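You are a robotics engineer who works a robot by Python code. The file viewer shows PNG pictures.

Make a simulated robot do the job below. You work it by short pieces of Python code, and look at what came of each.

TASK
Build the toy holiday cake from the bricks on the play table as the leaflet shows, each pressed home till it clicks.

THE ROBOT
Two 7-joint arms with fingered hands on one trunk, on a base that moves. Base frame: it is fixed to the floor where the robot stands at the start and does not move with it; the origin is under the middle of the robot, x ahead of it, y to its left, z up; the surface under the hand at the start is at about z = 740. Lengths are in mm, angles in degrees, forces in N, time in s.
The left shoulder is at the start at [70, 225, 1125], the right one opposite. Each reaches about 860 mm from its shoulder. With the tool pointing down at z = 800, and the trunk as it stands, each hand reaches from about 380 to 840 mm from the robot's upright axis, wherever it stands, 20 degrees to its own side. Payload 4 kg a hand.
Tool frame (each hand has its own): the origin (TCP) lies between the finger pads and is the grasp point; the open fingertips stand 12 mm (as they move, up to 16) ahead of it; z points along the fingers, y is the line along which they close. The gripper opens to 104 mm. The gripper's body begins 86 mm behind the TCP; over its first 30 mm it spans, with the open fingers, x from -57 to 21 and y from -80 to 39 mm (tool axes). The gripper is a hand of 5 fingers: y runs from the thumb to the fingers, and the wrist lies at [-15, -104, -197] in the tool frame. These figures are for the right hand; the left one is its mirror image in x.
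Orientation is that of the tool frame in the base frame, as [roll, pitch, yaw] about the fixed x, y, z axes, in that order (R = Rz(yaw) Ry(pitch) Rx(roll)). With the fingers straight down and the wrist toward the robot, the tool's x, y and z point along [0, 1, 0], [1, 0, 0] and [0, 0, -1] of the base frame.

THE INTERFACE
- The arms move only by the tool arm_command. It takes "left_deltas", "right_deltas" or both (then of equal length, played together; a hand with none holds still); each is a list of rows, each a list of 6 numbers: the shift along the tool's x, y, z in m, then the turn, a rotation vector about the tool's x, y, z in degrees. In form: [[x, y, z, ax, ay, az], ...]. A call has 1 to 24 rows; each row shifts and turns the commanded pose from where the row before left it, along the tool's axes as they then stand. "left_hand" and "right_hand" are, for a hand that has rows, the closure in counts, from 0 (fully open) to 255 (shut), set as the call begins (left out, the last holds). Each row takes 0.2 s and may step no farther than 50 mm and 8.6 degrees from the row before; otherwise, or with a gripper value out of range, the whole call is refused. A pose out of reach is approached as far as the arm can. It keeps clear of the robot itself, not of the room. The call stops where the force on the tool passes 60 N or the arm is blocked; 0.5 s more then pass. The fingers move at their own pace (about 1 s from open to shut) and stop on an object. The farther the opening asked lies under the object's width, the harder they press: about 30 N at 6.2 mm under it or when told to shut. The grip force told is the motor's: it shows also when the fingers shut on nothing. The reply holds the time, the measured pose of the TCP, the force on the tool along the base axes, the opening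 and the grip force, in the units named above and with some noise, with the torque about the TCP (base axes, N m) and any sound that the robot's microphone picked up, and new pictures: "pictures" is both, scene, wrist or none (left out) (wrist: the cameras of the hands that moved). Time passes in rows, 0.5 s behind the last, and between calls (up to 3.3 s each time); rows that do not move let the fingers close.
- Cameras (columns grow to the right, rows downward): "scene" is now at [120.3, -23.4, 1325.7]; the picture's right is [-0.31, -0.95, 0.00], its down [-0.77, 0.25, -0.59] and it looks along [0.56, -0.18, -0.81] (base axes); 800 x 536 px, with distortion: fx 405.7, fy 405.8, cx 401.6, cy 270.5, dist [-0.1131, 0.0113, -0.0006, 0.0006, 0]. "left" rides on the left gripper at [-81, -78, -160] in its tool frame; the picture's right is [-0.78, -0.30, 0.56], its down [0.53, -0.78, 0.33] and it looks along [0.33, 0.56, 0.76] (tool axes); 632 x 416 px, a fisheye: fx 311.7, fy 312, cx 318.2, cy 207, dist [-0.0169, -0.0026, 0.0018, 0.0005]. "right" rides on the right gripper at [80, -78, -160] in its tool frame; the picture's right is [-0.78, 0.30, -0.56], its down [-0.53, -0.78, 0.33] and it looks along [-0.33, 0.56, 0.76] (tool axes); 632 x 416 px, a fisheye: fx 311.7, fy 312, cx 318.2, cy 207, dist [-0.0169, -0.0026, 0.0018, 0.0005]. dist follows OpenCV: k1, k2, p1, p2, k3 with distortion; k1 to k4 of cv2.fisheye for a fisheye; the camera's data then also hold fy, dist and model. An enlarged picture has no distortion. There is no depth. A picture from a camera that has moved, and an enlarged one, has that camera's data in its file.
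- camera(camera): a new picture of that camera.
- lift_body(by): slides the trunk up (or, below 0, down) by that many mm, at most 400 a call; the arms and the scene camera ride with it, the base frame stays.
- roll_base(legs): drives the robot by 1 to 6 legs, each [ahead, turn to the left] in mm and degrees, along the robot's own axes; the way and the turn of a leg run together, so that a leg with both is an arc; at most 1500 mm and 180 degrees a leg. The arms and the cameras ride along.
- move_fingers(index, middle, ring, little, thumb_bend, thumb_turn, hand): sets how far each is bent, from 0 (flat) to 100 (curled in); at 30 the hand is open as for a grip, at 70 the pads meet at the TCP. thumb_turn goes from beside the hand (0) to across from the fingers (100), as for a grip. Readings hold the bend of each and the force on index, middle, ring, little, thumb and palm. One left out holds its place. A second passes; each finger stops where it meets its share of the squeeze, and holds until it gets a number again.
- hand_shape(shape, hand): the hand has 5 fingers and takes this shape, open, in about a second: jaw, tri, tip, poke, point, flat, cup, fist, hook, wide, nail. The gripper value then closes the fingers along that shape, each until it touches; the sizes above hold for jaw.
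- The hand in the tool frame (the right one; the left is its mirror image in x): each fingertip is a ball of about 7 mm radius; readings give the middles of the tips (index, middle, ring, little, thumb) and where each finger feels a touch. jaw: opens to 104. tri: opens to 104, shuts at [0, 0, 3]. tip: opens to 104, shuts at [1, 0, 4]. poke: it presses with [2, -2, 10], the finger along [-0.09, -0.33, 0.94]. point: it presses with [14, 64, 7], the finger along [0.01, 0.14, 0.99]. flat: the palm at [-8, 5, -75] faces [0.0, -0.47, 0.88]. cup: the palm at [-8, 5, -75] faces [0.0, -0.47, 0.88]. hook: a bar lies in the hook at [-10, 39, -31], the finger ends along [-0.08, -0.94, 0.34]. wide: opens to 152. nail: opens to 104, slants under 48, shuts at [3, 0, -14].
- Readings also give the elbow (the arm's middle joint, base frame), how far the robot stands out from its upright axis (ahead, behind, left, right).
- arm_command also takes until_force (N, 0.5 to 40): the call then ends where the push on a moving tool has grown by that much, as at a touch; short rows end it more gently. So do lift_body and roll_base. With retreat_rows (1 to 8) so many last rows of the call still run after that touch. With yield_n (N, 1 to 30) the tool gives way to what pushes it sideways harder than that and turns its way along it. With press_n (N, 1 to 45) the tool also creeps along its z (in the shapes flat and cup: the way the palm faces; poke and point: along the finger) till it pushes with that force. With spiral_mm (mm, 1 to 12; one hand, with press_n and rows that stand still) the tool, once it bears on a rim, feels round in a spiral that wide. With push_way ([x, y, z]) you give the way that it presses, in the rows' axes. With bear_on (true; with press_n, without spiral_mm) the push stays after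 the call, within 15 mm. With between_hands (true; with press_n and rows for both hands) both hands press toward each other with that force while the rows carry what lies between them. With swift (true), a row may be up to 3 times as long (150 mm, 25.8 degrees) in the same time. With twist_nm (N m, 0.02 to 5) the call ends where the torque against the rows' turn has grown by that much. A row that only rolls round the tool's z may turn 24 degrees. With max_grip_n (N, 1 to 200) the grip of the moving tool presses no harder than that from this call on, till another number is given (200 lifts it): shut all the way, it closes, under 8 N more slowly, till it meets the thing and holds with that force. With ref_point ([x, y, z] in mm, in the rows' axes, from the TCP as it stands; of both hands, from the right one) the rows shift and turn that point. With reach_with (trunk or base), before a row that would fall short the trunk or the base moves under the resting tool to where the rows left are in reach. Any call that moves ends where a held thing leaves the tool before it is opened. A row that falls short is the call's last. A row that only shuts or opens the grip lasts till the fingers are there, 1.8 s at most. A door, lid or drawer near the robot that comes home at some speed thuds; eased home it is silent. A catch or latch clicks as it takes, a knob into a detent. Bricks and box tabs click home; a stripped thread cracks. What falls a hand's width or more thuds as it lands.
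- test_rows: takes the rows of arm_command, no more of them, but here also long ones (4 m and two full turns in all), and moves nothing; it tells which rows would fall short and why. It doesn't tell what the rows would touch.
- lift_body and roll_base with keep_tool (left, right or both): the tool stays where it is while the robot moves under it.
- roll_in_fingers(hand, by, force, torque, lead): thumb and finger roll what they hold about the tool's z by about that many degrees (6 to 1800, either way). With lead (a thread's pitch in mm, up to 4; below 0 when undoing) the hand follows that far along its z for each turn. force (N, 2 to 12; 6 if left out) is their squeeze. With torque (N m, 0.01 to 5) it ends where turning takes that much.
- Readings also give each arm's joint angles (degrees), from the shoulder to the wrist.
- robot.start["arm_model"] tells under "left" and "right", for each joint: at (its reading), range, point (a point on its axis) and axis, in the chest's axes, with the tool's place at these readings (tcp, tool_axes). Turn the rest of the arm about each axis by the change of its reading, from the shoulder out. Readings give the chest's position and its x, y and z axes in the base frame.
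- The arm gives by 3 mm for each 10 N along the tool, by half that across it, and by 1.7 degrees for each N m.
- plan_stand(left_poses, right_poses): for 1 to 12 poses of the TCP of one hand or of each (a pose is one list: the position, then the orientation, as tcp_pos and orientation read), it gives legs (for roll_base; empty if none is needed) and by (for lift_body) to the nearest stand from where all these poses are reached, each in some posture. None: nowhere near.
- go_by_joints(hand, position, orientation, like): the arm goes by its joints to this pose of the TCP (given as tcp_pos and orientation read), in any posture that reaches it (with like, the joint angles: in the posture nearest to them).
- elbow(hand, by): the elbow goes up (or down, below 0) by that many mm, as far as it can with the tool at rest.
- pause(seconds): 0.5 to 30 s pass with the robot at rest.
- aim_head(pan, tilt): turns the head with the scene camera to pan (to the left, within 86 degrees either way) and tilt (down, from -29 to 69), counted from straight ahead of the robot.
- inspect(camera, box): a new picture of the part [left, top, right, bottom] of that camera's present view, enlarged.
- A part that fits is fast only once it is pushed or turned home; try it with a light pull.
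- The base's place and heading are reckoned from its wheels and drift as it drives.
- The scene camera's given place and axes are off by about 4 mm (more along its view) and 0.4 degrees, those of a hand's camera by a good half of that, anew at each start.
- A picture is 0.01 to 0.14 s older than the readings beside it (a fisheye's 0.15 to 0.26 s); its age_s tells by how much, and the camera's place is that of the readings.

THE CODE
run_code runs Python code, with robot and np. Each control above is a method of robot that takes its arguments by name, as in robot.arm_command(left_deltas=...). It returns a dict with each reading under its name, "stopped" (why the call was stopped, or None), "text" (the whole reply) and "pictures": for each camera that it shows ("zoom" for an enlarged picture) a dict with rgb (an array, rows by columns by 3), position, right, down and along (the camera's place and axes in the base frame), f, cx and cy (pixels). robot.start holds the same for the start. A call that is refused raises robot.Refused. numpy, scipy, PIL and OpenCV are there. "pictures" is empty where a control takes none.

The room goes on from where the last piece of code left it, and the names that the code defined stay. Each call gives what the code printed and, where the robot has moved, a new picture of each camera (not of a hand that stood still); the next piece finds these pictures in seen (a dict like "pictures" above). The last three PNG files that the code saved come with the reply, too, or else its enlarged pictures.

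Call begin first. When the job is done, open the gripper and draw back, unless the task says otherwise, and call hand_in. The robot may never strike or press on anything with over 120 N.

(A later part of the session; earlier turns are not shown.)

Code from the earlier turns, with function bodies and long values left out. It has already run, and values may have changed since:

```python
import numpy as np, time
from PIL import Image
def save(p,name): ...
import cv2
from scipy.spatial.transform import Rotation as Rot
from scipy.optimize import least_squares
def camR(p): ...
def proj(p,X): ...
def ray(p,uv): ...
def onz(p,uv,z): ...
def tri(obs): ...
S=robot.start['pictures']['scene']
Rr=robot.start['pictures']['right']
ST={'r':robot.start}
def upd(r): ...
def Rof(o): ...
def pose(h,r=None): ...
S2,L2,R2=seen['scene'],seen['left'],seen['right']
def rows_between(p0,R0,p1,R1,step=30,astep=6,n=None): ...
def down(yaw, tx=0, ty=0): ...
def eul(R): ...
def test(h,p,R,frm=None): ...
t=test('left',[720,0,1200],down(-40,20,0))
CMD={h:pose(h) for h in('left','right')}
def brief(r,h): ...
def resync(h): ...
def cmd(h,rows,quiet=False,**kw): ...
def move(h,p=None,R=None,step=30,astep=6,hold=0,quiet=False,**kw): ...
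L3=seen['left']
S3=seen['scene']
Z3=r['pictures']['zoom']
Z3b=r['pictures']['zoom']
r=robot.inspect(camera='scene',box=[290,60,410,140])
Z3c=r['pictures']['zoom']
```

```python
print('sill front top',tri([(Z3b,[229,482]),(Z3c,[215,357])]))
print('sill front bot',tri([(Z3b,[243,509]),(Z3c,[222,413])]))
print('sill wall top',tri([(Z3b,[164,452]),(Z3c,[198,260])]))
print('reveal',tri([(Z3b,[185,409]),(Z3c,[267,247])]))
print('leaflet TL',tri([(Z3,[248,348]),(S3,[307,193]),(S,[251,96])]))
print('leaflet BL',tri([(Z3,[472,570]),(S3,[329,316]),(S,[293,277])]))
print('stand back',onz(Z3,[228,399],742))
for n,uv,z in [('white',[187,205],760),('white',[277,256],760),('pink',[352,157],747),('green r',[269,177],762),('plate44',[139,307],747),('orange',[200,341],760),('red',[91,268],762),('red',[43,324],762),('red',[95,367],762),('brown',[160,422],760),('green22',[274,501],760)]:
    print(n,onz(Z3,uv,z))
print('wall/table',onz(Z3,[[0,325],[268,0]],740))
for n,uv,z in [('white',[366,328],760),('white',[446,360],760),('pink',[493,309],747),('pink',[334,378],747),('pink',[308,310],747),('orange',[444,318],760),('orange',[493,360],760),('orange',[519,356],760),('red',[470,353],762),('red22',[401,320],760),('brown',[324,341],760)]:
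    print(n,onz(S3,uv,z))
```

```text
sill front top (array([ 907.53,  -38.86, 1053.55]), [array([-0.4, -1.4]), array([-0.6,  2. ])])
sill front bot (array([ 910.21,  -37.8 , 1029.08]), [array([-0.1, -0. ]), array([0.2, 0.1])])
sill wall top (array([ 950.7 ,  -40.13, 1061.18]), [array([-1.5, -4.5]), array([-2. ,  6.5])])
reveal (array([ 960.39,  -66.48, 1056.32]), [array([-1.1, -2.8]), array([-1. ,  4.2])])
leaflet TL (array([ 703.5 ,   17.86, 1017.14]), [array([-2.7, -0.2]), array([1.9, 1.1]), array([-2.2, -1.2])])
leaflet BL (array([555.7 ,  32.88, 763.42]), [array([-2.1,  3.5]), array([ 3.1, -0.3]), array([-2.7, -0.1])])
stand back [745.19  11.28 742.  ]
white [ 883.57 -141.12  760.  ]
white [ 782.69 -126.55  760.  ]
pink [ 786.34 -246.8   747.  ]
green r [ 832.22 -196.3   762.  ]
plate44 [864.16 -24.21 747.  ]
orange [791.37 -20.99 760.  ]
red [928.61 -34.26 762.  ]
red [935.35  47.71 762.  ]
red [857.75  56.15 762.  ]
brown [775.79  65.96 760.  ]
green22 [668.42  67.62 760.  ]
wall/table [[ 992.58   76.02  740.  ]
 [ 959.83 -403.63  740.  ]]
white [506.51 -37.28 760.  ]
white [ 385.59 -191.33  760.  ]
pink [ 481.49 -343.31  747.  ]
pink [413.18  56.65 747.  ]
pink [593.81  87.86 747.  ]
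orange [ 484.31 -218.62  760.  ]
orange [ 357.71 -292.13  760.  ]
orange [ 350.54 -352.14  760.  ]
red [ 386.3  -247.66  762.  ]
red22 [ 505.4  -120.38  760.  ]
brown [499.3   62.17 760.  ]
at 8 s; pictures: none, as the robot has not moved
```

```python
print(test('left',[780,160,1150],down(-75,0,0))['text'][:200])
r=move('left',[740,100,1180],down(-70))
print(r['left_joint angles'],r['left_elbow'])
L4=robot.camera(camera='left')['pictures']['left']
r=upd(robot.aim_head(pan=-10,tilt=69)); S4=r['pictures']['scene']
```

```text
left hand would fall short: row 3, 4 (row 3: the arm is stretched; short by 16.0 mm and 10.0 degrees; no clear posture reaches the last pose from here; it does with the base 200.0 mm ahead and 0.0 to 
!! off target [-1.1  4.2  2.2] 4.7
l t=9.8 p=[738.9, 104.2, 1182.2] o=[-180.0, 0.0, 24.7] F=[-0.4, 0.3, -0.3] w=103.9 gf=0.1 ff=[0.0, 0.0, 0.0, 0.0, 0.0, 0.1] {'left hand out of reach, approached as far as the arm can': 'row 8 (row 8: joint 4 at its end (1 is at the shoulder); short by 4.0 mm and 5.0 degrees)', "left joints allow a turn about the tool's z of": [0.0, 0.0]}
[85.3, -1.2, -33.9, 2.3, 67.8, -71.8, -69.4] [400.2, 208.9, 1410.5]
at 11 s; pictures: scene, left
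```

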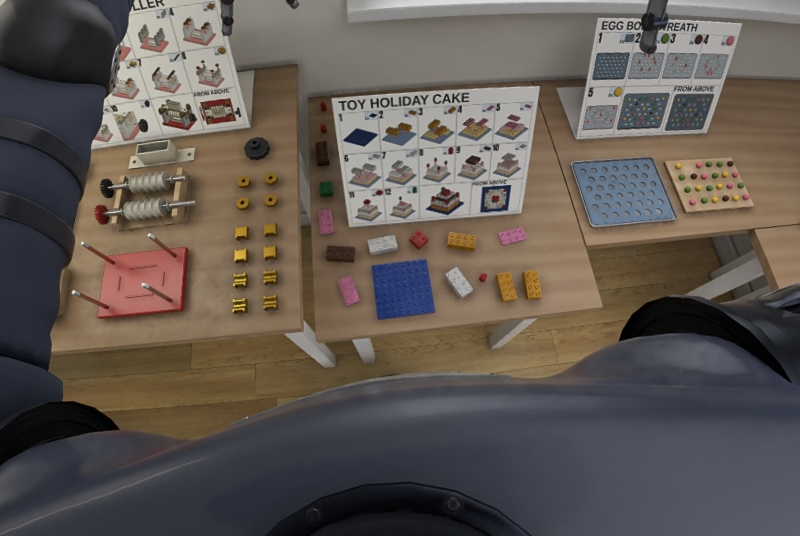

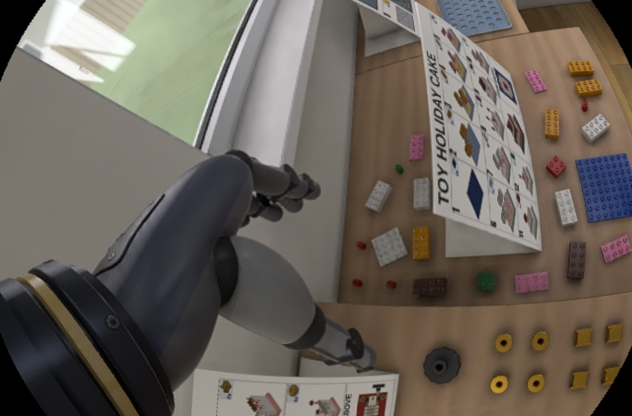

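```python
print('legs feet',onz(S4,[[331,366],[368,362],[494,347],[700,297]],0))
print('leaflet TL',tri([(L4,[433,213]),(Z3,[248,348]),(S4,[332,98]),(S,[251,96])]))
print('leaflet TR',tri([(L4,[416,2]),(S4,[540,87]),(S,[512,65]),(Rr,[405,150])]))
print('leaflet BL',tri([(L4,[541,250]),(Z3,[472,570]),(S4,[349,227]),(S,[293,277])]))
print('stand back',tri([(L4,[447,256]),(Z3,[228,399])]))
print('dough BR',tri([(L4,[398,374]),(S4,[250,127]),(L3,[380,320])]))
print('egg TL',tri([(S4,[597,18]),(S3,[550,94])]),'egg BL',onz(S4,[580,137],745),'egg BR',onz(S4,[707,132],745))
print('wall line',onz(L4,[[339,300],[347,200],[355,75]],740))
print('table corners',onz(S4,[[316,342],[601,307],[308,97],[539,84]],740))
print('left table corners',onz(S4,[[302,330],[297,65]],740))
r=move('left',[480,126,1250],down(-40))
r=move('left',[450,100,1250],down(-80,-15,0))
print(r['left_joint angles'],r['left_elbow'])
```

```text
legs feet [[  374.76   224.25     0.  ]
 [  365.83    78.18     0.  ]
 [  335.36  -425.51     0.  ]
 [  367.78 -1396.58     0.  ]]
leaflet TL (array([ 704.1 ,   17.74, 1015.71]), [array([-0.1, -1.4]), array([-3.5, -0.2]), array([1.1, 1.2]), array([-1.9, -0.6])])
leaflet TR (array([ 669.89, -392.84, 1011.93]), [array([-0.2,  0.2]), array([1.1, 1.1]), array([ 0.1, -0.1]), array([-0.2, -2.2])])
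leaflet BL (array([555.74,  30.67, 764.37]), [array([-0.2,  0.5]), array([0.1, 1. ]), array([1.7, 0.6]), array([-1.5, -0.8])])
stand back (array([742.34,  11.92, 746.83]), [array([-1. ,  0.1]), array([2.1, 1.3])])
dough BR (array([791.57, 218.19, 884.71]), [array([-0.6, -0.5]), array([ 1.6, -0.1]), array([-1.3,  2.4])])
egg TL (array([ 418.06, -250.86, 1374.59]), [array([  3.3, -10.5]), array([-1.9,  9.6])]) egg BL [ 735.61 -614.69  745.  ] egg BR [  706.39 -1017.21   745.  ]
wall line [[ 984.41   87.21  740.  ]
 [ 971.97 -150.36  740.  ]
 [ 947.28 -559.93  740.  ]]
table corners [[ 307.52  142.2   740.  ]
 [ 271.37 -500.49  740.  ]
 [1006.46  100.67  740.  ]
 [ 944.72 -566.91  740.  ]]
left table corners [[ 339.09  169.93  740.  ]
 [1144.13  124.4   740.  ]]
l t=13.9 p=[481.2, 125.2, 1247.6] o=[179.9, -0.2, 50.2] F=[0.5, -0.3, -0.1] w=103.9 gf=0.0 ff=[0.0, 0.1, 0.0, 0.0, 0.0, 0.0] {"left joints allow a turn about the tool's z of": [200.0, -140.0]}
l t=16.0 p=[450.5, 100.6, 1247.8] o=[164.8, -0.3, 10.0] F=[-0.6, 0.7, 1.0] w=103.9 gf=0.0 ff=[0.0, 0.1, 0.0, 0.1, 0.0, 0.0] {"left joints allow a turn about the tool's z of": [170.0, -160.0]}
[40.9, 41.3, -28.3, 117.1, 90.0, -77.7, -26.6] [249.4, 435.4, 1244.4]
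at 16 s; pictures: scene, left
```

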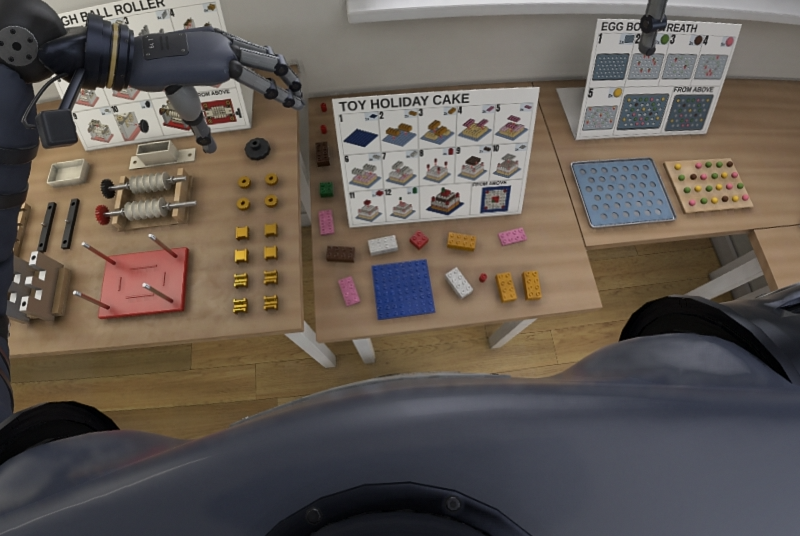

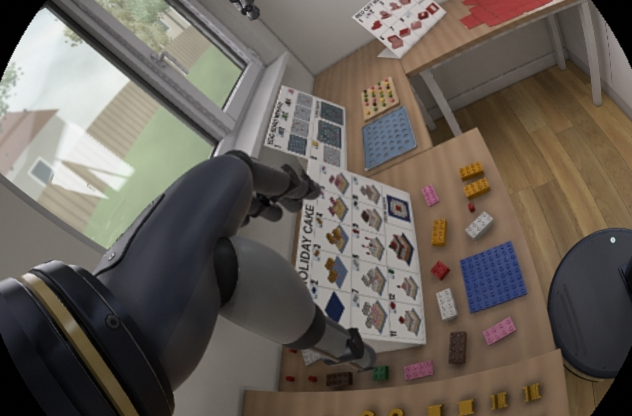

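```python
L5=seen['left']
print('left table FR',tri([(S4,[302,330]),(L5,[562,350]),(S,[221,423]),(S3,[288,425])]))
print('left table BR',tri([(S4,[297,65]),(L5,[243,393]),(L3,[351,208]),(S3,[275,161])]))
print('our table FR',tri([(S4,[601,307]),(L5,[477,128]),(L4,[579,27]),(S,[648,335])]))
r=move('left',[450,100,1250],down(-140,-15,0))
print(r['left_joint angles'],r['left_elbow'])
```

```text
left table FR (array([304.12, 143.63, 858.54]), [array([1. , 1.4]), array([-3.7, -0.5]), array([-6.2, -0.3]), array([1.4, 2.2])])
left table BR (array([981.62, 101.16, 875.3 ]), [array([ 0.9, -0.1]), array([-0. , -1.8]), array([-2.6,  1.1]), array([-0.6,  1.2])])
our table FR (array([ 264.01, -487.62,  763.14]), [array([0.5, 1.2]), array([-1.6, -0. ]), array([1.1, 1. ]), array([ 0.1, -0.6])])
l t=18.6 p=[450.0, 99.9, 1250.2] o=[165.1, 0.0, -50.2] F=[0.3, 0.3, -0.5] w=103.9 gf=0.1 ff=[0.0, 0.0, 0.0, 0.0, 0.0, 0.1] {"left joints allow a turn about the tool's z of": [90.0, -280.0]}
[66.1, 29.1, -53.3, 82.9, 119.9, -107.9, -78.5] [345.3, 372.6, 1312.4]
at 19 s; pictures: scene, left
```

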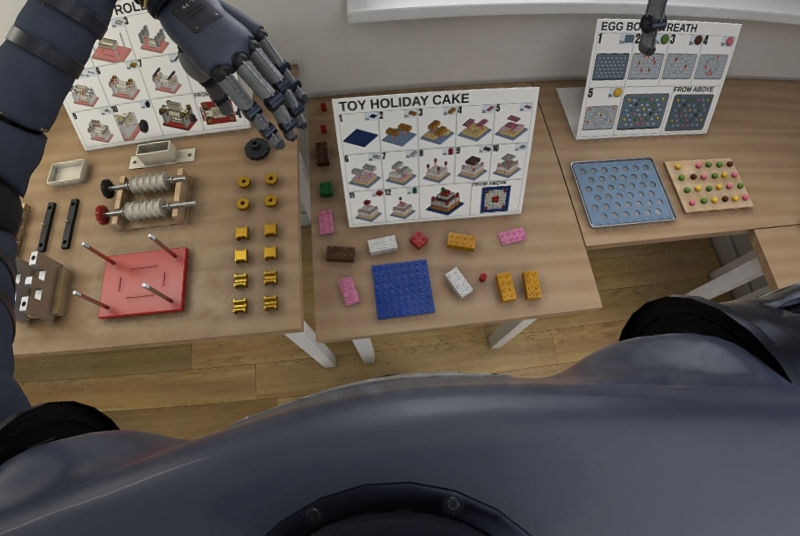

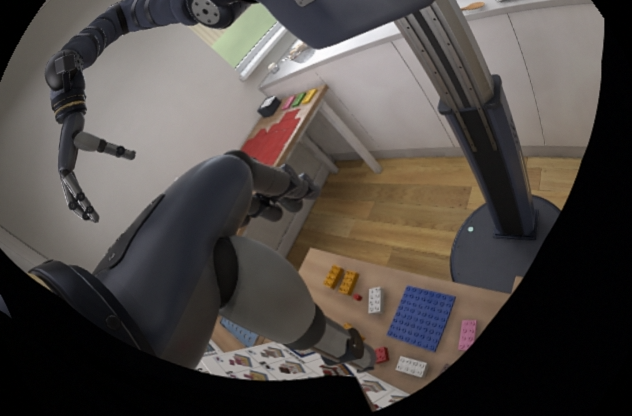

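```python
Z6=[[0.]*6]
for sh in ['tip','nail','tri']:
    r=upd(robot.hand_shape(shape=sh,hand='right'))
    print(sh,r['right_grip_width'],r['right_fingertips'],r['right_bend'])
    for g in [100,140,170,200,230]:
        r=cmd('right',Z6,quiet=True,grip=g)
        print(' ',g,r['right_grip_width'],r['right_fingertips'],r['right_bend'])
        if g==170:
            z=robot.inspect(camera='left',box=[20,60,180,240])['pictures']['zoom']
            c=robot.camera(camera='right')['pictures']['right']
            a=cv2.resize(z['rgb'],(416,416)); save({'rgb':np.hstack([a,c['rgb']])},f'a_{sh}.png')
```

```text
tip 99.0 [[-0.6, 57.7, 3.1], [-9.3, -2.5, -42.3], [-24.5, -6.7, -52.2], [-35.7, -8.9, -55.4], [0.2, -59.5, 2.0]] [31.0, 90.0, 93.0, 92.0, 33.0, 97.0]
  100 61.1 [[0.2, 39.0, 4.0], [-9.1, -4.2, -46.9], [-25.7, -6.8, -55.4], [-37.0, -8.4, -61.7], [0.2, -39.5, 2.6]] [45.0, 93.0, 95.0, 96.0, 48.0, 100.0]
  140 46.3 [[-0.1, 29.6, 3.5], [-9.1, -4.2, -46.9], [-25.7, -6.8, -55.4], [-36.2, -7.4, -62.3], [0.4, -30.8, 3.3]] [52.0, 93.0, 95.0, 96.0, 52.0, 100.0]
  170 30.0 [[0.6, 23.4, 4.3], [-9.1, -4.2, -46.9], [-25.7, -6.8, -55.4], [-36.7, -8.3, -62.1], [0.3, -23.8, 3.3]] [57.0, 93.0, 95.0, 96.0, 58.0, 100.0]
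  200 18.8 [[-0.3, 17.5, 4.2], [-9.1, -4.2, -46.9], [-25.7, -6.8, -55.4], [-35.8, -7.9, -61.5], [0.3, -18.5, 3.8]] [61.0, 93.0, 95.0, 96.0, 63.0, 100.0]
  230 10.0 [[1.9, 5.7, 2.2], [-9.5, -3.8, -48.6], [-25.6, -7.6, -57.3], [-35.7, -7.5, -62.4], [0.8, -5.7, -0.2]] [71.0, 94.0, 96.0, 97.0, 66.0, 100.0]
nail 103.3 [[0.3, 58.1, 2.1], [-9.1, -4.2, -47.2], [-24.3, -7.3, -55.2], [-37.2, -8.1, -62.0], [-0.2, -60.1, 1.9]] [30.0, 93.0, 95.0, 96.0, 30.0, 97.0]
  100 63.2 [[-0.1, 37.1, -2.7], [-9.1, -4.2, -47.2], [-23.2, -6.1, -55.8], [-35.7, -7.3, -62.3], [0.0, -38.7, -2.7]] [49.0, 93.0, 95.0, 96.0, 39.0, 100.0]
  140 41.7 [[0.8, 27.2, -14.1], [-9.4, -3.6, -48.2], [-24.5, -6.4, -55.6], [-37.5, -7.5, -62.3], [0.9, -27.3, -15.5]] [65.0, 93.0, 96.0, 97.0, 40.0, 100.0]
  170 31.3 [[2.1, 19.5, -14.7], [-9.4, -3.6, -48.2], [-24.5, -6.4, -55.6], [-36.3, -8.3, -63.3], [1.7, -21.8, -16.3]] [72.0, 94.0, 96.0, 97.0, 50.0, 100.0]
  200 20.9 [[3.1, 16.8, -13.9], [-8.9, -4.4, -46.9], [-24.5, -6.4, -55.6], [-36.2, -8.5, -62.1], [1.8, -18.3, -15.1]] [72.0, 93.0, 95.0, 96.0, 50.0, 100.0]
  230 9.4 [[4.0, 11.0, -13.9], [-8.9, -4.4, -46.9], [-24.5, -6.4, -55.6], [-36.8, -7.9, -61.9], [2.6, -11.9, -15.2]] [74.0, 93.0, 95.0, 96.0, 50.0, 100.0]
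tri 95.8 [[7.2, 56.9, 3.6], [-8.7, 54.2, 4.5], [-25.0, -6.7, -55.1], [-37.6, -7.9, -60.4], [0.7, -57.7, 2.8]] [31.0, 34.0, 95.0, 96.0, 33.0, 97.0]
  100 62.6 [[8.2, 37.5, 4.4], [-8.7, 38.3, 4.0], [-25.0, -6.7, -55.1], [-35.9, -7.9, -61.6], [0.5, -38.3, 2.5]] [46.0, 46.0, 95.0, 96.0, 46.0, 99.0]
  140 45.3 [[7.4, 30.1, 4.2], [-9.4, 29.8, 4.6], [-25.0, -6.7, -55.1], [-35.9, -7.9, -61.6], [0.2, -30.3, 2.8]] [52.0, 52.0, 95.0, 96.0, 53.0, 100.0]
  170 34.5 [[7.8, 24.3, 4.0], [-9.1, 24.3, 3.7], [-25.0, -6.7, -55.1], [-36.6, -7.8, -62.0], [0.1, -23.2, 2.9]] [57.0, 57.0, 95.0, 96.0, 57.0, 100.0]
  200 19.7 [[8.8, 18.5, 4.2], [-8.7, 17.2, 3.8], [-25.0, -6.8, -56.0], [-36.2, -8.5, -61.9], [-0.3, -16.7, 2.7]] [61.0, 62.0, 95.0, 96.0, 63.0, 100.0]
  230 9.3 [[8.6, 12.4, 4.3], [-7.8, 11.9, 4.5], [-25.0, -6.0, -55.3], [-35.7, -8.0, -61.1], [-0.1, -12.5, 3.4]] [66.0, 66.0, 95.0, 96.0, 67.0, 100.0]
at 38 s; pictures: scene, right, a_tip.png, a_nail.png, a_tri.png
```

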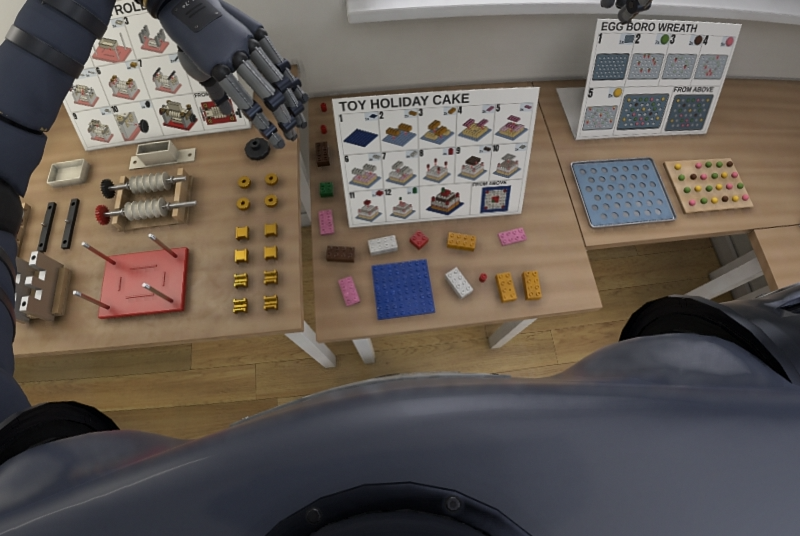

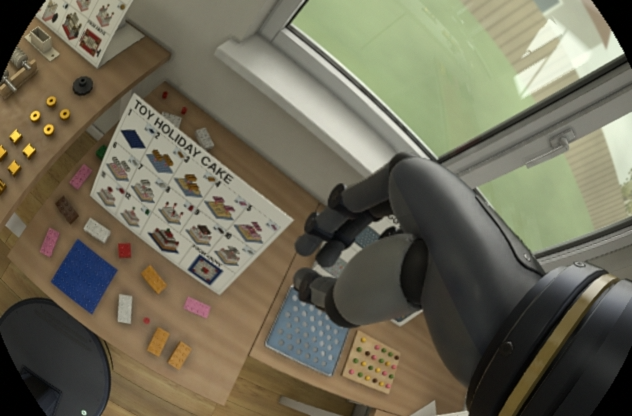

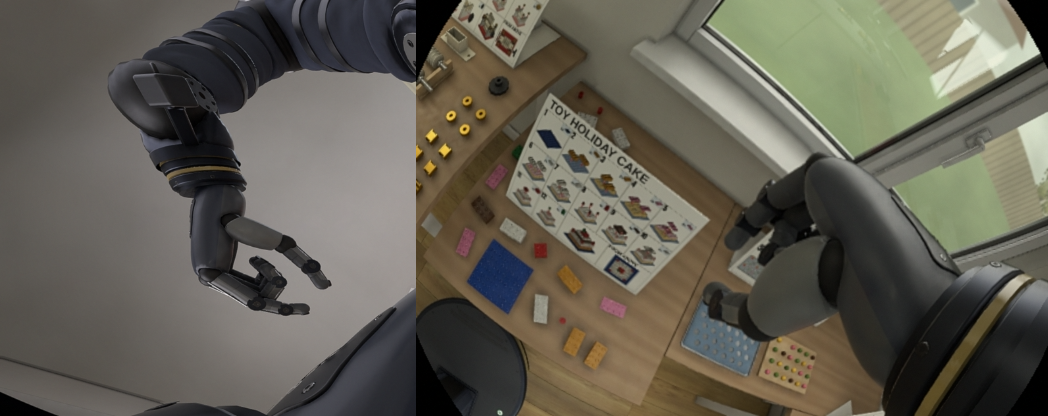

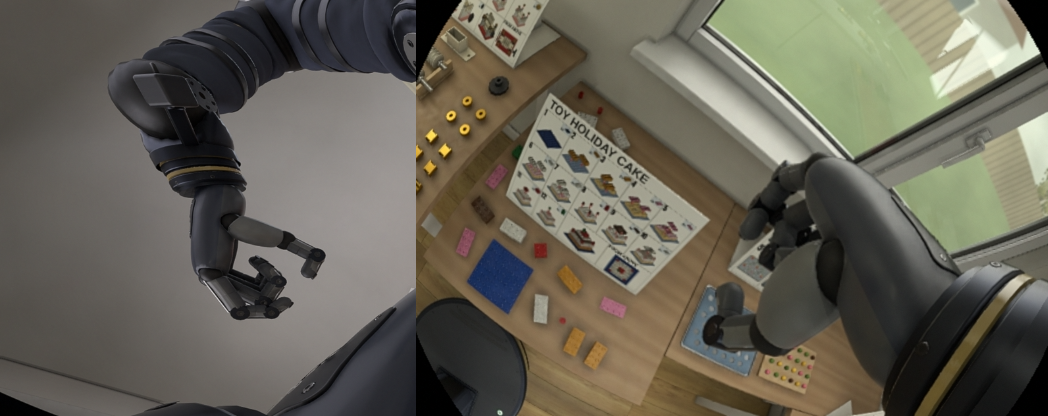

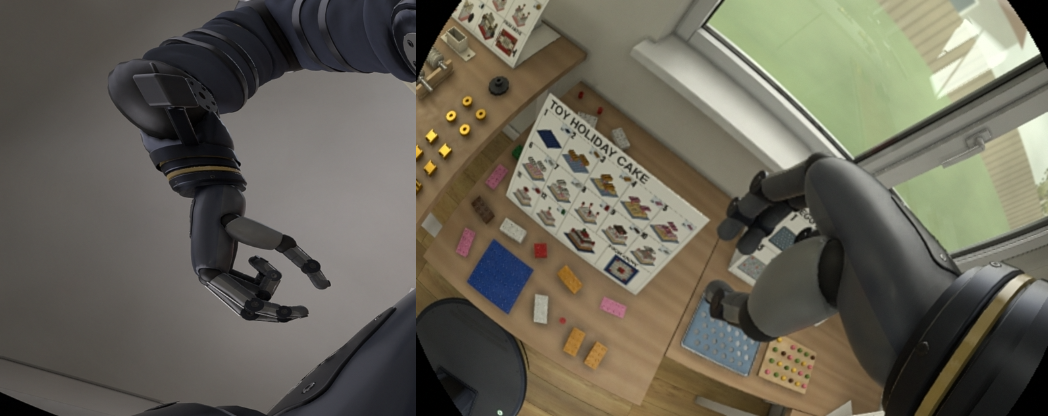

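```python
r=upd(robot.hand_shape(shape='tip',hand='right'))
r=move('left',[430,200,1270],down(-60))
def lift(by):
    r=upd(robot.lift_body(by=by))
    for h in CMD: CMD[h]=(CMD[h][0]+[0,0,by],CMD[h][1])
    print('chest',r['chest position'],r['stopped'])
lift(-150)
print(test('right',[400,-150,900],down(30))['text'][:300])
r=move('right',[400,-150,900],down(30))
print(r['right_joint angles'],r['right_elbow'])
r=upd(robot.aim_head(pan=-10,tilt=60))
for i in range(4):
    rr=robot.camera(camera='right'); p=rr['pictures']['right']; print(p['position'],p['along'],p['right'],[k for k in rr])
for i in range(3):
    r=upd(robot.pause(seconds=0.5)); p=robot.camera(camera='right')['pictures']['right']; print(r['right_tcp_pos'],p['position'],p['along']*1000)
```

```text
l t=42.0 p=[429.2, 200.3, 1269.5] o=[179.9, 0.1, 30.2] F=[-0.3, 0.3, 0.6] w=103.9 gf=0.1 ff=[0.0, 0.0, 0.1, 0.1, 0.0, 0.0] {"left joints allow a turn about the tool's z of": [180.0, -180.0]}
chest [0.8, 0.7, 1274.1] None
right hand would fall short: row 4 (row 4: joint 1, 2 at its end (1 is at the shoulder); short by 22.0 mm and 2.0 degrees; another posture of the arm reaches the last pose; with reach_with the robot looks for a place from which the rows are in reach)
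right fingertips at the last pose, as now bent (b
!! off target [  2.9 -10.4  17.6] 1.6
r t=47.2 p=[402.9, -160.4, 917.6] o=[-179.8, 0.0, 118.4] F=[0.4, -0.9, -0.2] w=99.3 gf=0.1 ff=[0.0, 0.1, 0.1, 0.0, 0.1, 0.1] {'right hand out of reach, approached as far as the arm can': 'row 12 (row 12: joint 1, 2 at its end (1 is at the shoulder); short by 20.0 mm and 2.0 degrees)', "right joints allow a turn about the tool's z of": [0.0, -70.0]}
[-66.4, 146.6, 20.8, 132.4, 2.6, -41.3, 120.1] [333.0, -399.3, 1369.6]
[ 296.4 -124.9 1078.1] [ 0.65 -0.03 -0.76] [ 0.63 -0.54  0.56] ['stopped', 'text', 'taken', 'pictures']
[ 296.4 -124.9 1078.1] [ 0.65 -0.03 -0.76] [ 0.63 -0.54  0.56] ['stopped', 'text', 'taken', 'pictures']
[ 296.4 -124.9 1078.1] [ 0.65 -0.03 -0.76] [ 0.63 -0.54  0.56] ['stopped', 'text', 'taken', 'pictures']
[ 296.4 -124.9 1078.1] [ 0.65 -0.03 -0.76] [ 0.63 -0.54  0.56] ['stopped', 'text', 'taken', 'pictures']
[403.3, -160.1, 917.6] [ 296.5 -124.9 1078.1] [ 645.4  -30.8 -763.2]
[403.3, -160.1, 917.6] [ 296.5 -124.9 1078.1] [ 645.4  -30.7 -763.2]
[403.3, -160.1, 917.6] [ 296.5 -124.9 1078.1] [ 645.4  -30.7 -763.2]
at 50 s; pictures: scene, right, left
```

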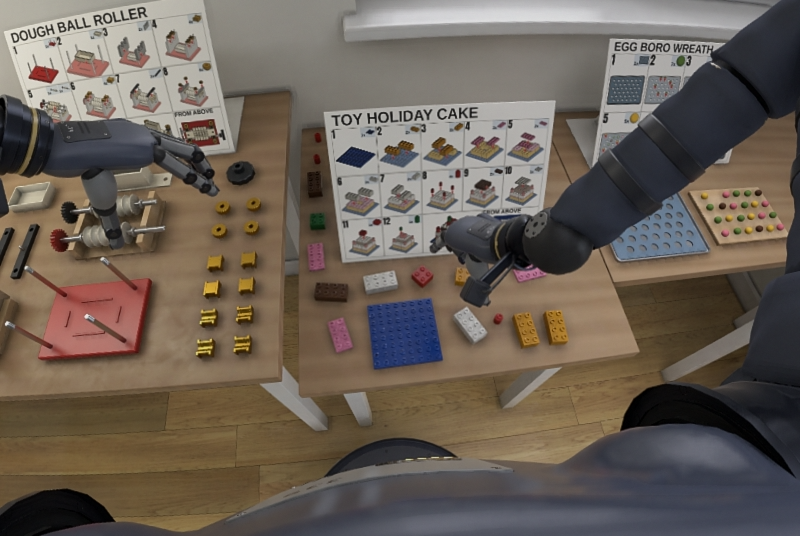

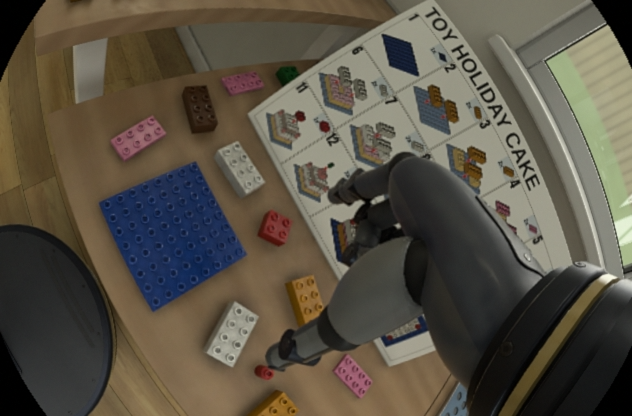

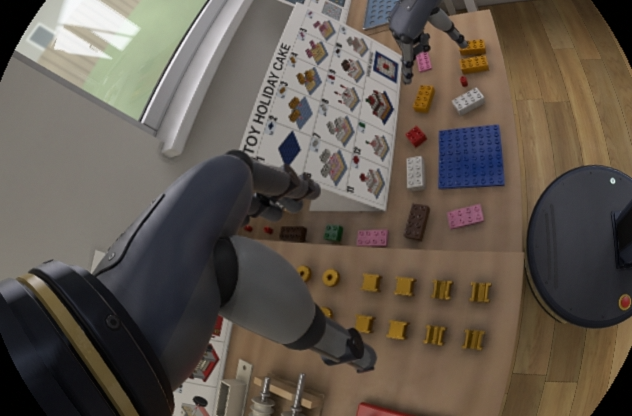

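```python
AM=robot.start['arm_model']
def fk(h,q):
    m=AM[h]; R=np.eye(3); t=np.zeros(3); pts=[]
    for i in range(7):
        a=np.array(m['axis'][i]); a=a/np.linalg.norm(a); c=np.array(m['point'][i])
        pts.append(R@c+t)
        Ri=Rot.from_rotvec(a*np.radians(q[i]-m['at'][i])).as_matrix()
        t=R@(c-Ri@c)+t; R=R@Ri
    return R@np.array(m['tcp'])+t, R@np.array(m['tool_axes']).T, np.array(pts)
def chest(r=None):
    r=r or ST['r']; return np.array(r['chest position']),np.array(r['chest axes']).T
def fkw(h,q,ch=None):
    c,Rc=ch or chest(); p,R,pts=fk(h,q); return Rc@p+c,Rc@R,pts@Rc.T+c
for h in('left','right'):
    p,R,pts=fkw(h,ST['r'][h+'_joint angles']); print(p,ST['r'][h+'_tcp_pos'],eul(R),ST['r'][h+'_orientation']);print(pts, ST['r'][h+'_elbow'])
def ik(h,p,R,q0,ch=None,w=0.02,elb=None,we=0.02):
    rng=np.array(AM[h]['range']); lo=rng[:,0]+2; hi=rng[:,1]-2
    def f(q):
        pp,RR,pts=fkw(h,q,ch)
        e=np.r_[pp-p,np.degrees(Rot.from_matrix(RR.T@R).as_rotvec())*4,w*(q-q0)]
        if elb is not None: e=np.r_[e,we*(pts[3]-elb)]
        return e
    s=least_squares(f,np.clip(q0,lo+.1,hi-.1),bounds=(lo,hi),max_nfev=60)
    return s.x,np.linalg.norm(s.fun[:6])
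for q0 in ([30,40,0,90,0,0,0],[30,60,30,90,-60,-60,0],[40,40,40,100,-40,-90,-50],[40,60,-20,100,40,-40,60]):
    q,e=ik('right',np.array([400,-150,920]),down(30),np.array(q0,float)); print(q,e,fkw('right',q)[2][3])
```

```text
[ 430.62  201.53 1119.3 ] [429.2, 200.4, 1119.2] [179.87364173197497, 0.07753535558626146, 30.073791519112582] [179.8, 0.2, 30.1]
[[  71.    155.9  1273.78]
 [  71.    225.9  1273.77]
 [ 103.98  317.93 1257.83]
 [ 199.36  526.71 1225.47]
 [ 271.69  462.31 1254.64]
 [ 391.26  299.99 1316.25]
 [ 407.85  271.24 1272.42]] [199.3, 523.9, 1226.4]
[ 404.16 -158.09  917.12] [403.3, -160.1, 917.6] [-179.82879660524316, 0.025629488627589896, 118.42241761037687] [-179.8, 0.0, 118.3]
[[  71.   -154.1  1273.81]
 [  70.99 -224.1  1273.82]
 [ 146.78 -278.58 1306.7 ]
 [ 334.72 -399.76 1368.09]
 [ 342.72 -345.27 1283.26]
 [ 319.92 -220.69 1114.75]
 [ 348.92 -205.02 1070.76]] [333.6, -401.5, 1366.9]
[  7.32  42.05 -30.43 133.15  29.67 -75.03  20.54] 0.014268960957254356 [ 120.27 -437.64 1026.3 ]
[ -1.73  23.9  -15.29 133.15  25.42 -84.73   1.86] 0.009828413153823583 [  81.17 -353.02  969.56]
[ -4.51 -18.16   7.54 133.14   7.35 -97.96 -40.88] 0.00966523892812945 [  66.12 -123.83  958.83]
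[ 25.95  55.7  -54.02 133.15  30.61 -65.27  38.24] 0.007174591277529968 [ 168.85 -487.64 1099.85]
at 50 s; pictures: none, as the robot has not moved
```

```python
r=move('right',[420,-280,1120],down(20)); print(r['right_joint angles'])
q,e=ik('right',np.array([440,-280,1080]),down(30),np.array([30,60,-50,120,30,-70,40.]));print(q,e,fkw('right',q)[2][3])
def gbj(h,p,R,like):
    r=upd(robot.go_by_joints(hand=h,position=[float(v) for v in p],orientation=eul(R),like=[float(v) for v in like]))
    brief(r,h); print(r[h+'_joint angles'],r[h+'_elbow'])
    if r['stopped']: resync(h)
    else: CMD[h]=(np.array(p,float),R)
    return r
r=gbj('right',[440,-280,1080],down(30),q)
```

```text
r t=52.1 p=[419.5, -278.9, 1121.0] o=[179.8, 0.0, 110.4] F=[-0.4, 0.5, 0.6] w=99.3 gf=0.1 ff=[0.0, 0.0, 0.0, 0.0, 0.0, 0.1] {"right joints allow a turn about the tool's z of": [0.0, 0.0]}
[-8.1, 146.6, -10.0, 135.5, 88.1, -5.4, 45.3]
[ 38.51  79.93 -34.07 129.24  76.9  -63.05  16.65] 0.013550518049382924 [ 126.12 -547.74 1231.25]
r t=55.0 p=[439.3, -281.7, 1079.8] o=[179.9, 0.1, 119.7] F=[0.5, -0.1, 0.6] w=99.3 gf=0.1 ff=[0.0, 0.0, 0.1, 0.1, 0.0, 0.0]
[41.5, 80.3, -36.1, 129.3, 77.6, -63.3, 17.1] [126.5, -549.3, 1229.1]
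at 55 s; pictures: scene, right
```

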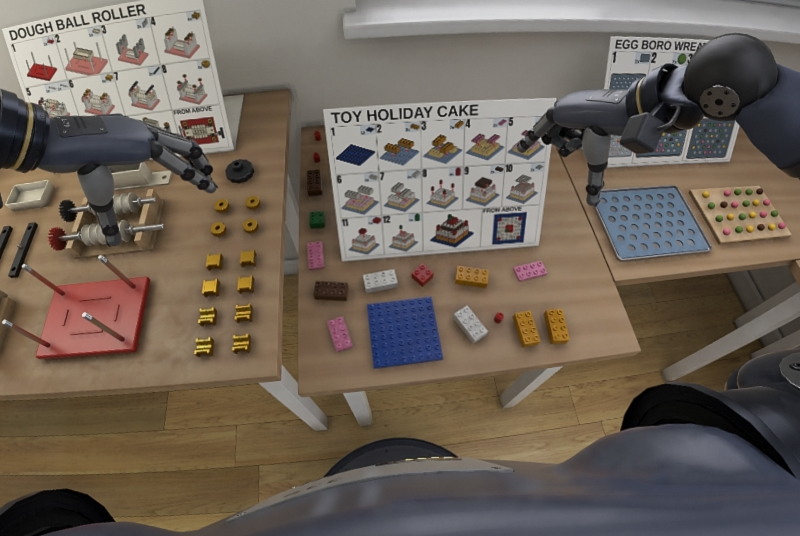

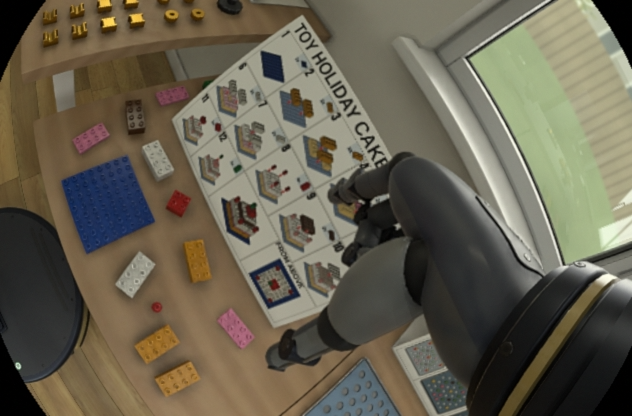

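```python
r=move('right',[430,-90,830],down(30)); print(r['right_joint angles'],r['right_elbow'])
def look(cam,X,rad):
    p=robot.camera(camera=cam)['pictures'][cam]
    X=np.array(X,float); H,W=p['rgb'].shape[:2]
    pts=X+rad*np.array([p['right'],-p['right'],p['down'],-p['down']])
    uv=proj(p,pts); b=[max(0,uv[:,0].min()),max(0,uv[:,1].min()),min(W,uv[:,0].max()),min(H,uv[:,1].max())]
    z=robot.inspect(camera=cam,box=[int(v) for v in b])['pictures']['zoom']
    z['cam']=cam; z['full']=p
    return z
z=look('right',[395,-68,750],90); save(z,'a0.png'); print(z['f'],z['position'])
z2=look('right',[420,-100,750],30); save(z2,'a1.png'); print(z2['f'])
```

```text
r t=57.7 p=[427.2, -93.2, 827.4] o=[179.9, 0.1, 119.7] F=[-0.3, -0.5, -0.5] w=99.3 gf=0.2 ff=[0.0, 0.0, 0.0, 0.1, 0.0, 0.0] {"right joints allow a turn about the tool's z of": [100.0, -220.0]}
[22.5, 39.7, -59.5, 115.3, 17.9, -60.0, 36.5] [181.1, -422.5, 1033.1]
698.6 [319.5 -60.7 987.2]
2357.6
at 58 s; pictures: scene, right, a0.png, a1.png
```

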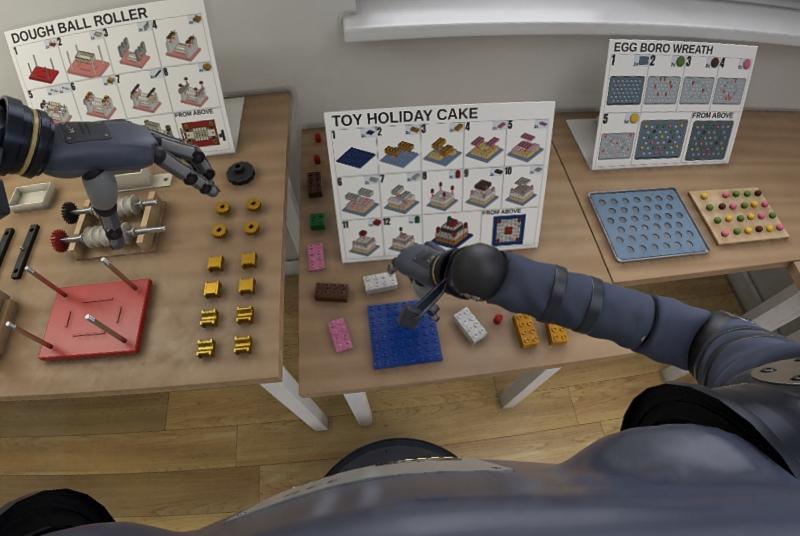

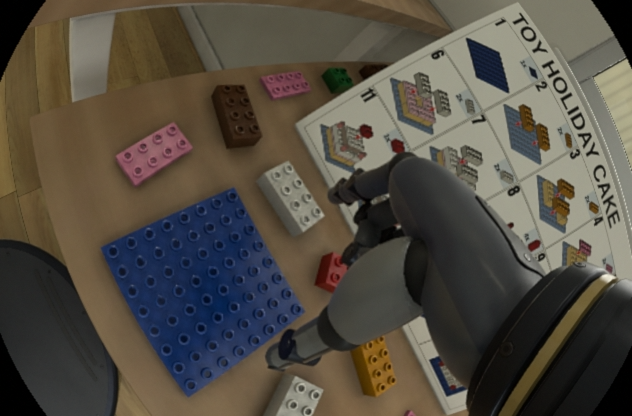

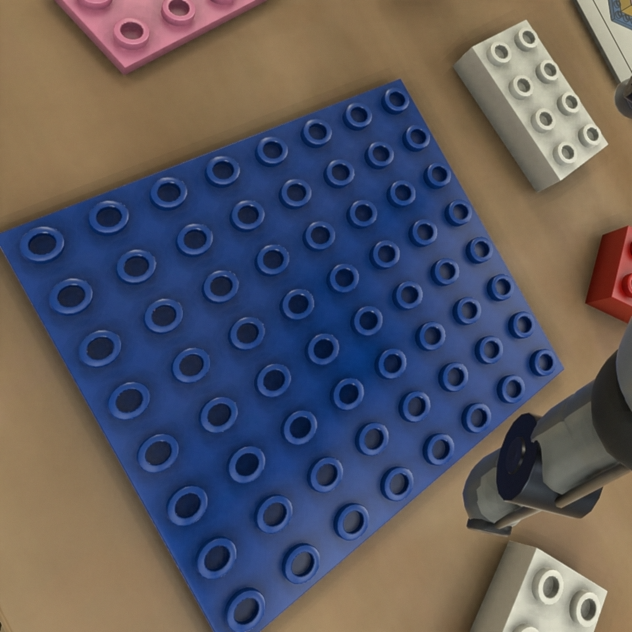

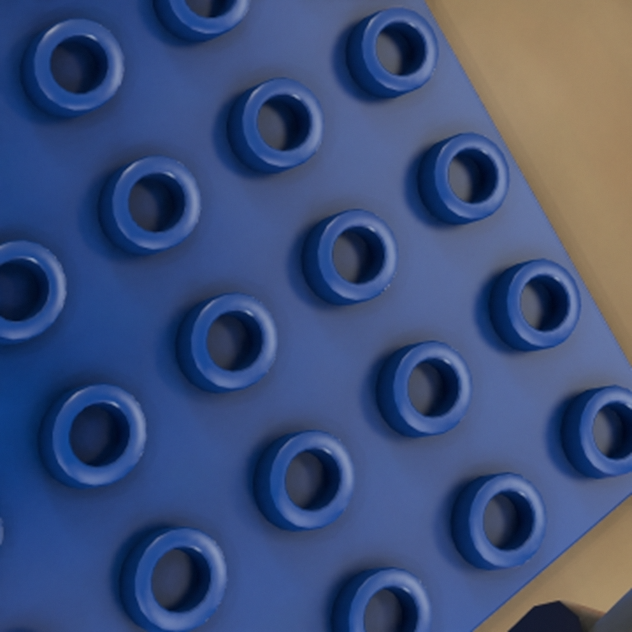

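```python
from scipy import ndimage as ndi
PITCH=16.0
def lum(p):
    if 'lum' not in p:
        g=np.asarray(p['rgb'],float)@[.36,.34,.3]
        p['lum']=np.log(ndi.gaussian_filter(g,0.7)+6)
    return p['lum']
def samp(im,uv,cval=np.nan):
    return ndi.map_coordinates(im,[uv[...,1],uv[...,0]],order=1,cval=cval)
def Rz(a): return Rot.from_euler('z',a,degrees=True).as_matrix()
def grid(nx,ny):
    return np.array([[(i-(nx-1)/2)*PITCH,(j-(ny-1)/2)*PITCH,0] for i in range(nx) for j in range(ny)])
def ortho(p,c,R,half,res=0.25,rgb=True):
    a=np.arange(-half,half+1e-6,res); U,V=np.meshgrid(-a,-a,indexing='ij')   # up = +x, left = +y
    X=np.array(c,float)+U[...,None]*R[:,0]+V[...,None]*R[:,1]
    uv=proj(p,X).astype(np.float32)
    if rgb: return cv2.remap(np.asarray(p['rgb']),uv[...,0],uv[...,1],cv2.INTER_LINEAR)
    return samp(lum(p),uv)
def coarse(p,G,c,R,rng=6,arng=8):
    res=0.4; half=np.abs(G).max()*1.2+rng+10
    im=ortho(p,c,R,half,res,False); ok=np.isfinite(im); im=np.where(ok,im,np.nanmean(im))
    k=np.arange(-13,14)*res; rr=np.hypot(*np.meshgrid(k,k))
    ring=((rr>3.2)&(rr<4.3))*1.; inn=((rr>1.4)&(rr<2.6))*1.
    sc=np.clip(cv2.filter2D(im,-1,ring/ring.sum()-inn/inn.sum()),-.3,.5)*ok
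    d=np.arange(-rng,rng+.01,res); DX,DY=np.meshgrid(d,d,indexing='ij'); best=(-9,)
    for a in np.arange(-arng,arng+.01,1.0):
        g=G@Rz(a).T
        s=ndi.map_coordinates(sc,[(half-(DX[...,None]+g[:,0]))/res,(half-(DY[...,None]+g[:,1]))/res],order=1).mean(-1)
        i=np.unravel_index(s.argmax(),s.shape)
        if s[i]>best[0]: best=(s[i],DX[i],DY[i],a)
    return np.array(c,float)+R@[best[1],best[2],0],R@Rz(best[3]),best[0]
RIN=3.0
def edges(p,G,c,R,w):
    an=np.arange(24)*np.pi/12; D=np.c_[np.cos(an),np.sin(an),0*an]; rs=np.arange(RIN-w,RIN+w+.01,0.06)
    X=c+(G[:,None,None,:]+D[None,:,None,:]*rs[None,None,:,None])@R.T
    v=samp(lum(p),proj(p,X)); ok=np.isfinite(v).all(-1); v=np.nan_to_num(v)
    g=ndi.gaussian_filter1d(v,2,axis=-1,order=1,mode='nearest')/0.06
    j=g.argmax(-1); gm=g.max(-1); ok&=(j>0)&(j<len(rs)-1)&(gm>0.12)
    ok&=(ok.sum(1)>=13)[:,None]
    k,a=np.nonzero(ok)
    return k,proj(p,X[k,a,j[k,a]])
def fit(ps,G,c,R,dof='xya',co=(6,8),verbose=True):
    # pose of the stud tops' middle. dof from x y z a(yaw) t(tilts)
    if isinstance(ps,dict): ps=[ps]
    c=np.array(c,float); sc=0
    if co: c,R,sc=coarse(ps[0],G,c,R,*co)
    idx=[i for i,n in enumerate('xyztta') if n in dof]
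    for w in (1.2,0.8,0.6,0.5):
        E=[]
        for p in ps:
            k,uv=edges(p,G,c,R,w)
            if len(k): E.append((p,k,ray(p,uv)))
        if not E: print('fit failed'); return c,R,None
        def unp(x):
            v=np.zeros(6); v[idx]=x[:-1]; return c+v[:3],R@Rot.from_rotvec(np.radians(v[3:])).as_matrix()
        def f(x):
            cc,RR=unp(x); out=[]
            for p,k,d in E:
                o=(p['position']-cc)@RR; dd=d@RR; P=o+dd*(-o[2]/dd[:,2])[:,None]
                out.append(np.linalg.norm((P-G[k])[:,:2],axis=1)-x[-1])
            return np.concatenate(out)
        s=least_squares(f,np.r_[np.zeros(len(idx)),RIN],loss='cauchy',f_scale=0.12)
        c,R=unp(s.x)
    info=dict(n=len(s.fun),studs=len(set(E[0][1])),mad=float(np.median(np.abs(s.fun))),r=float(s.x[-1]),sc=float(sc))
    if verbose: print('fit',c,np.array(eul(R)),{k:round(v,2) for k,v in info.items()})
    return c,R,info
def overlay(p,items,name=None):
    im=np.ascontiguousarray(p['rgb']).copy(); an=np.linspace(0,2*np.pi,25); D=np.c_[np.cos(an),np.sin(an),0*an]
    for G,c,R in items:
        for g in G:
            uv=proj(p,c+(g+D*RIN)@R.T); cv2.polylines(im,[np.round(uv*8).astype(np.int32)],True,(0,255,0),1,cv2.LINE_AA,3)
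    if name: Image.fromarray(im).save(name)
    return im
G88=grid(8,8);G42=grid(4,2);G44=grid(4,4);G22=grid(2,2);G11=grid(1,1)
X=onz(z,[[41,242],[396,99],[543,362],[245,608]],756); print(X, np.linalg.norm(X-np.roll(X,1,0),axis=1))
c,R,_=fit(z,G88,X.mean(0),Rz(-3),dof='xyzat')
overlay(z,[(G88,c,R)],'a0.png');overlay(z2,[(G88,c,R)],'a1.png')
fit(z2,G88,c,R,dof='xyzat',co=None);
```

```text
[[ 333.    -13.18  756.  ]
 [ 442.73  -18.62  756.  ]
 [ 436.93 -127.97  756.  ]
 [ 328.06 -122.73  756.  ]] [109.67 109.86 109.5  109.  ]
fit [386.6 -71.3 751.6] [ 0.38 -0.01 -2.61] {'n': 1500, 'studs': 64, 'mad': 0.04, 'r': 2.9, 'sc': 0.44}
fit [386.65 -71.37 751.63] [ 0.23 -0.07 -2.64] {'n': 358, 'studs': 16, 'mad': 0.03, 'r': 2.96, 'sc': 0.0}
at 58 s; pictures: a0.png, a1.png
```

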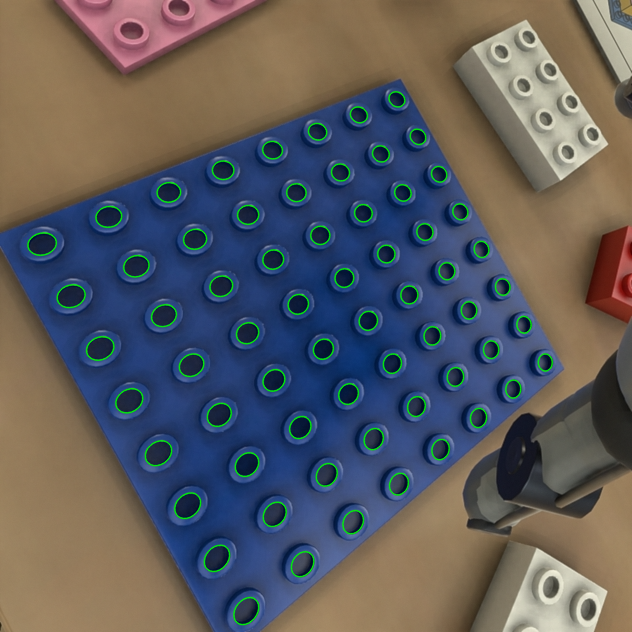

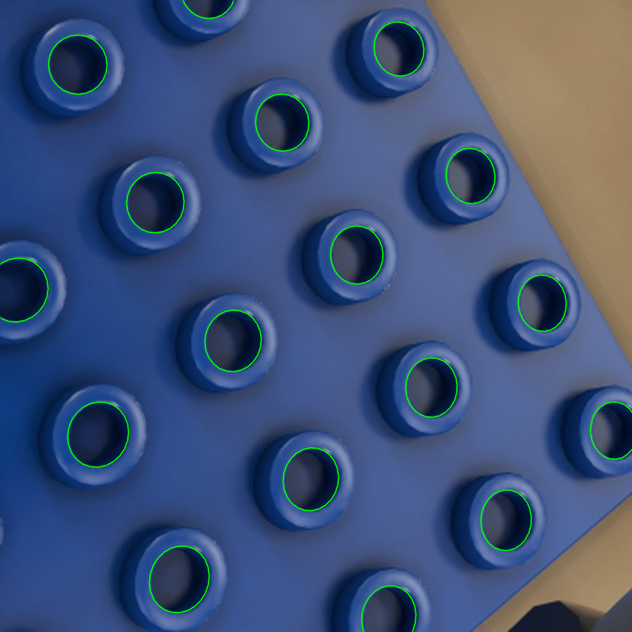

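```python
PL=(c.copy(),Rz(-2.6))
def settle(h=None,s=0.5):
    r=upd(robot.pause(seconds=s)); return r
CAL={'right':[],'left':[]}
def calview(h,p,R):
    r0=move(h,p,R,quiet=True); r=settle()
    z=look(h,PL[0],85); c,Rp,info=fit(z,G88,PL[0],PL[1],dof='xyzat',co=(5,2))
    pm,Rm=pose(h)
    print('  cmd err',pm-CMD[h][0],'move-read',np.array(r0[h+'_tcp_pos'])-pm,'cam in tool',Rm.T@(z['position']-pm),r[h+'_joint angles'])
    CAL[h].append(dict(p=pm,R=Rm,cp=z['position'].copy(),cR=camR(z).T,c=c,Rp=Rp,info=info,q=r[h+'_joint angles'],ch=chest()))
    return z
for p,R in [([430,-90,830],down(30)),([420,-130,820],down(0)),([400,-140,800],down(-25)),([440,-60,800],down(60)),([430,-40,820],down(90)),([400,-10,830],down(115)),([450,-100,900],down(45)),([420,-90,830],down(45,12,0)),([420,-90,830],down(45,0,-12)),([420,-90,830],down(45,-10,10))]:
    z=calview('right',p,R)
```

```text
fit [386.86 -71.18 751.32] [ 0.29  0.04 -2.64] {'n': 1506, 'studs': 64, 'mad': 0.04, 'r': 2.9, 'sc': 0.5}
  cmd err [-2.7 -3.3 -2.8] move-read [0.  0.2 0.2] cam in tool [  81.69  -77.16 -159.93] [22.5, 39.7, -59.5, 115.3, 17.9, -59.9, 36.5]
fit [387.58 -70.8  752.43] [ 0.26 -0.16 -2.62] {'n': 1506, 'studs': 64, 'mad': 0.05, 'r': 2.92, 'sc': 0.49}
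  cmd err [-0.7 -1.1 -0.8] move-read [ 0.  -0.4 -0.5] cam in tool [  81.   -77.  -160.6] [12.5, 35.6, -52.8, 117.9, -0.5, -75.5, 60.6]
fit [386.5  -70.09 752.14] [ 0.19 -0.2  -2.56] {'n': 1501, 'studs': 64, 'mad': 0.06, 'r': 2.92, 'sc': 0.48}
  cmd err [-1.3  0.1  0.6] move-read [-0.5 -0.1 -0.3] cam in tool [  80.63  -78.66 -159.89] [5.6, 26.6, -49.7, 115.3, -14.7, -89.6, 77.1]
fit [385.97 -72.07 751.59] [ 0.24  0.12 -2.74] {'n': 1450, 'studs': 62, 'mad': 0.04, 'r': 2.89, 'sc': 0.48}
  cmd err [-1.4 -0.9  1.6] move-read [0.1 0.3 0.1] cam in tool [  82.06  -77.34 -159.51] [37.8, 38.8, -73.9, 102.0, 46.2, -42.9, 1.7]
fit [388.57 -72.52 751.9 ] [ 0.1   0.16 -2.74] {'n': 1527, 'studs': 64, 'mad': 0.04, 'r': 2.89, 'sc': 0.49}
  cmd err [-0.3  0.5  0.3] move-read [-0.2 -0.2  0.2] cam in tool [  79.6   -78.02 -160.54] [50.1, 35.5, -82.3, 95.3, 79.6, -46.4, -40.3]
fit [388.56 -73.41 750.94] [-0.13  0.18 -2.71] {'n': 1499, 'studs': 63, 'mad': 0.04, 'r': 2.9, 'sc': 0.49}
  cmd err [1.  0.2 0.3] move-read [-0.1  0.1  0. ] cam in tool [  80.77  -78.79 -158.62] [52.8, 28.4, -83.5, 91.1, 90.3, -58.5, -63.6]
fit [387.14 -72.51 751.27] [ 0.08  0.09 -2.66] {'n': 1536, 'studs': 64, 'mad': 0.05, 'r': 2.91, 'sc': 0.49}
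  cmd err [ 1.9  0.2 -2.5] move-read [ 0.1 -0.2  0.2] cam in tool [  81.31  -77.5  -160.2 ] [44.3, 47.8, -70.4, 117.4, 42.4, -54.7, 24.2]
fit [387.16 -72.11 752.46] [ 0.2   0.09 -2.66] {'n': 1536, 'studs': 64, 'mad': 0.04, 'r': 2.91, 'sc': 0.49}
  cmd err [ 2.6 -0.2 -0.5] move-read [0.2 0.4 0.1] cam in tool [  80.55  -78.38 -160.15] [43.5, 39.9, -76.8, 109.7, 40.6, -62.0, 25.5]
fit [386.78 -72.15 752.09] [ 0.25 -0.09 -2.67] {'n': 1495, 'studs': 64, 'mad': 0.05, 'r': 2.86, 'sc': 0.5}
  cmd err [-0.1 -1.7 -0.3] move-read [-0.1 -0.1  0.2] cam in tool [  81.64  -76.42 -160.19] [35.6, 42.6, -77.5, 117.4, 14.0, -58.3, 32.9]
fit [386.26 -72.93 750.79] [ 0.3   0.18 -2.64] {'n': 1441, 'studs': 61, 'mad': 0.04, 'r': 2.88, 'sc': 0.47}
  cmd err [ 0.3 -0.4 -0.5] move-read [0.2 0.2 0.3] cam in tool [  81.14  -78.58 -159.23] [36.1, 51.6, -77.6, 110.9, 35.4, -26.6, 29.7]
at 78 s; pictures: scene, right, 120_zoom.png, 124_zoom.png, 128_zoom.png
```

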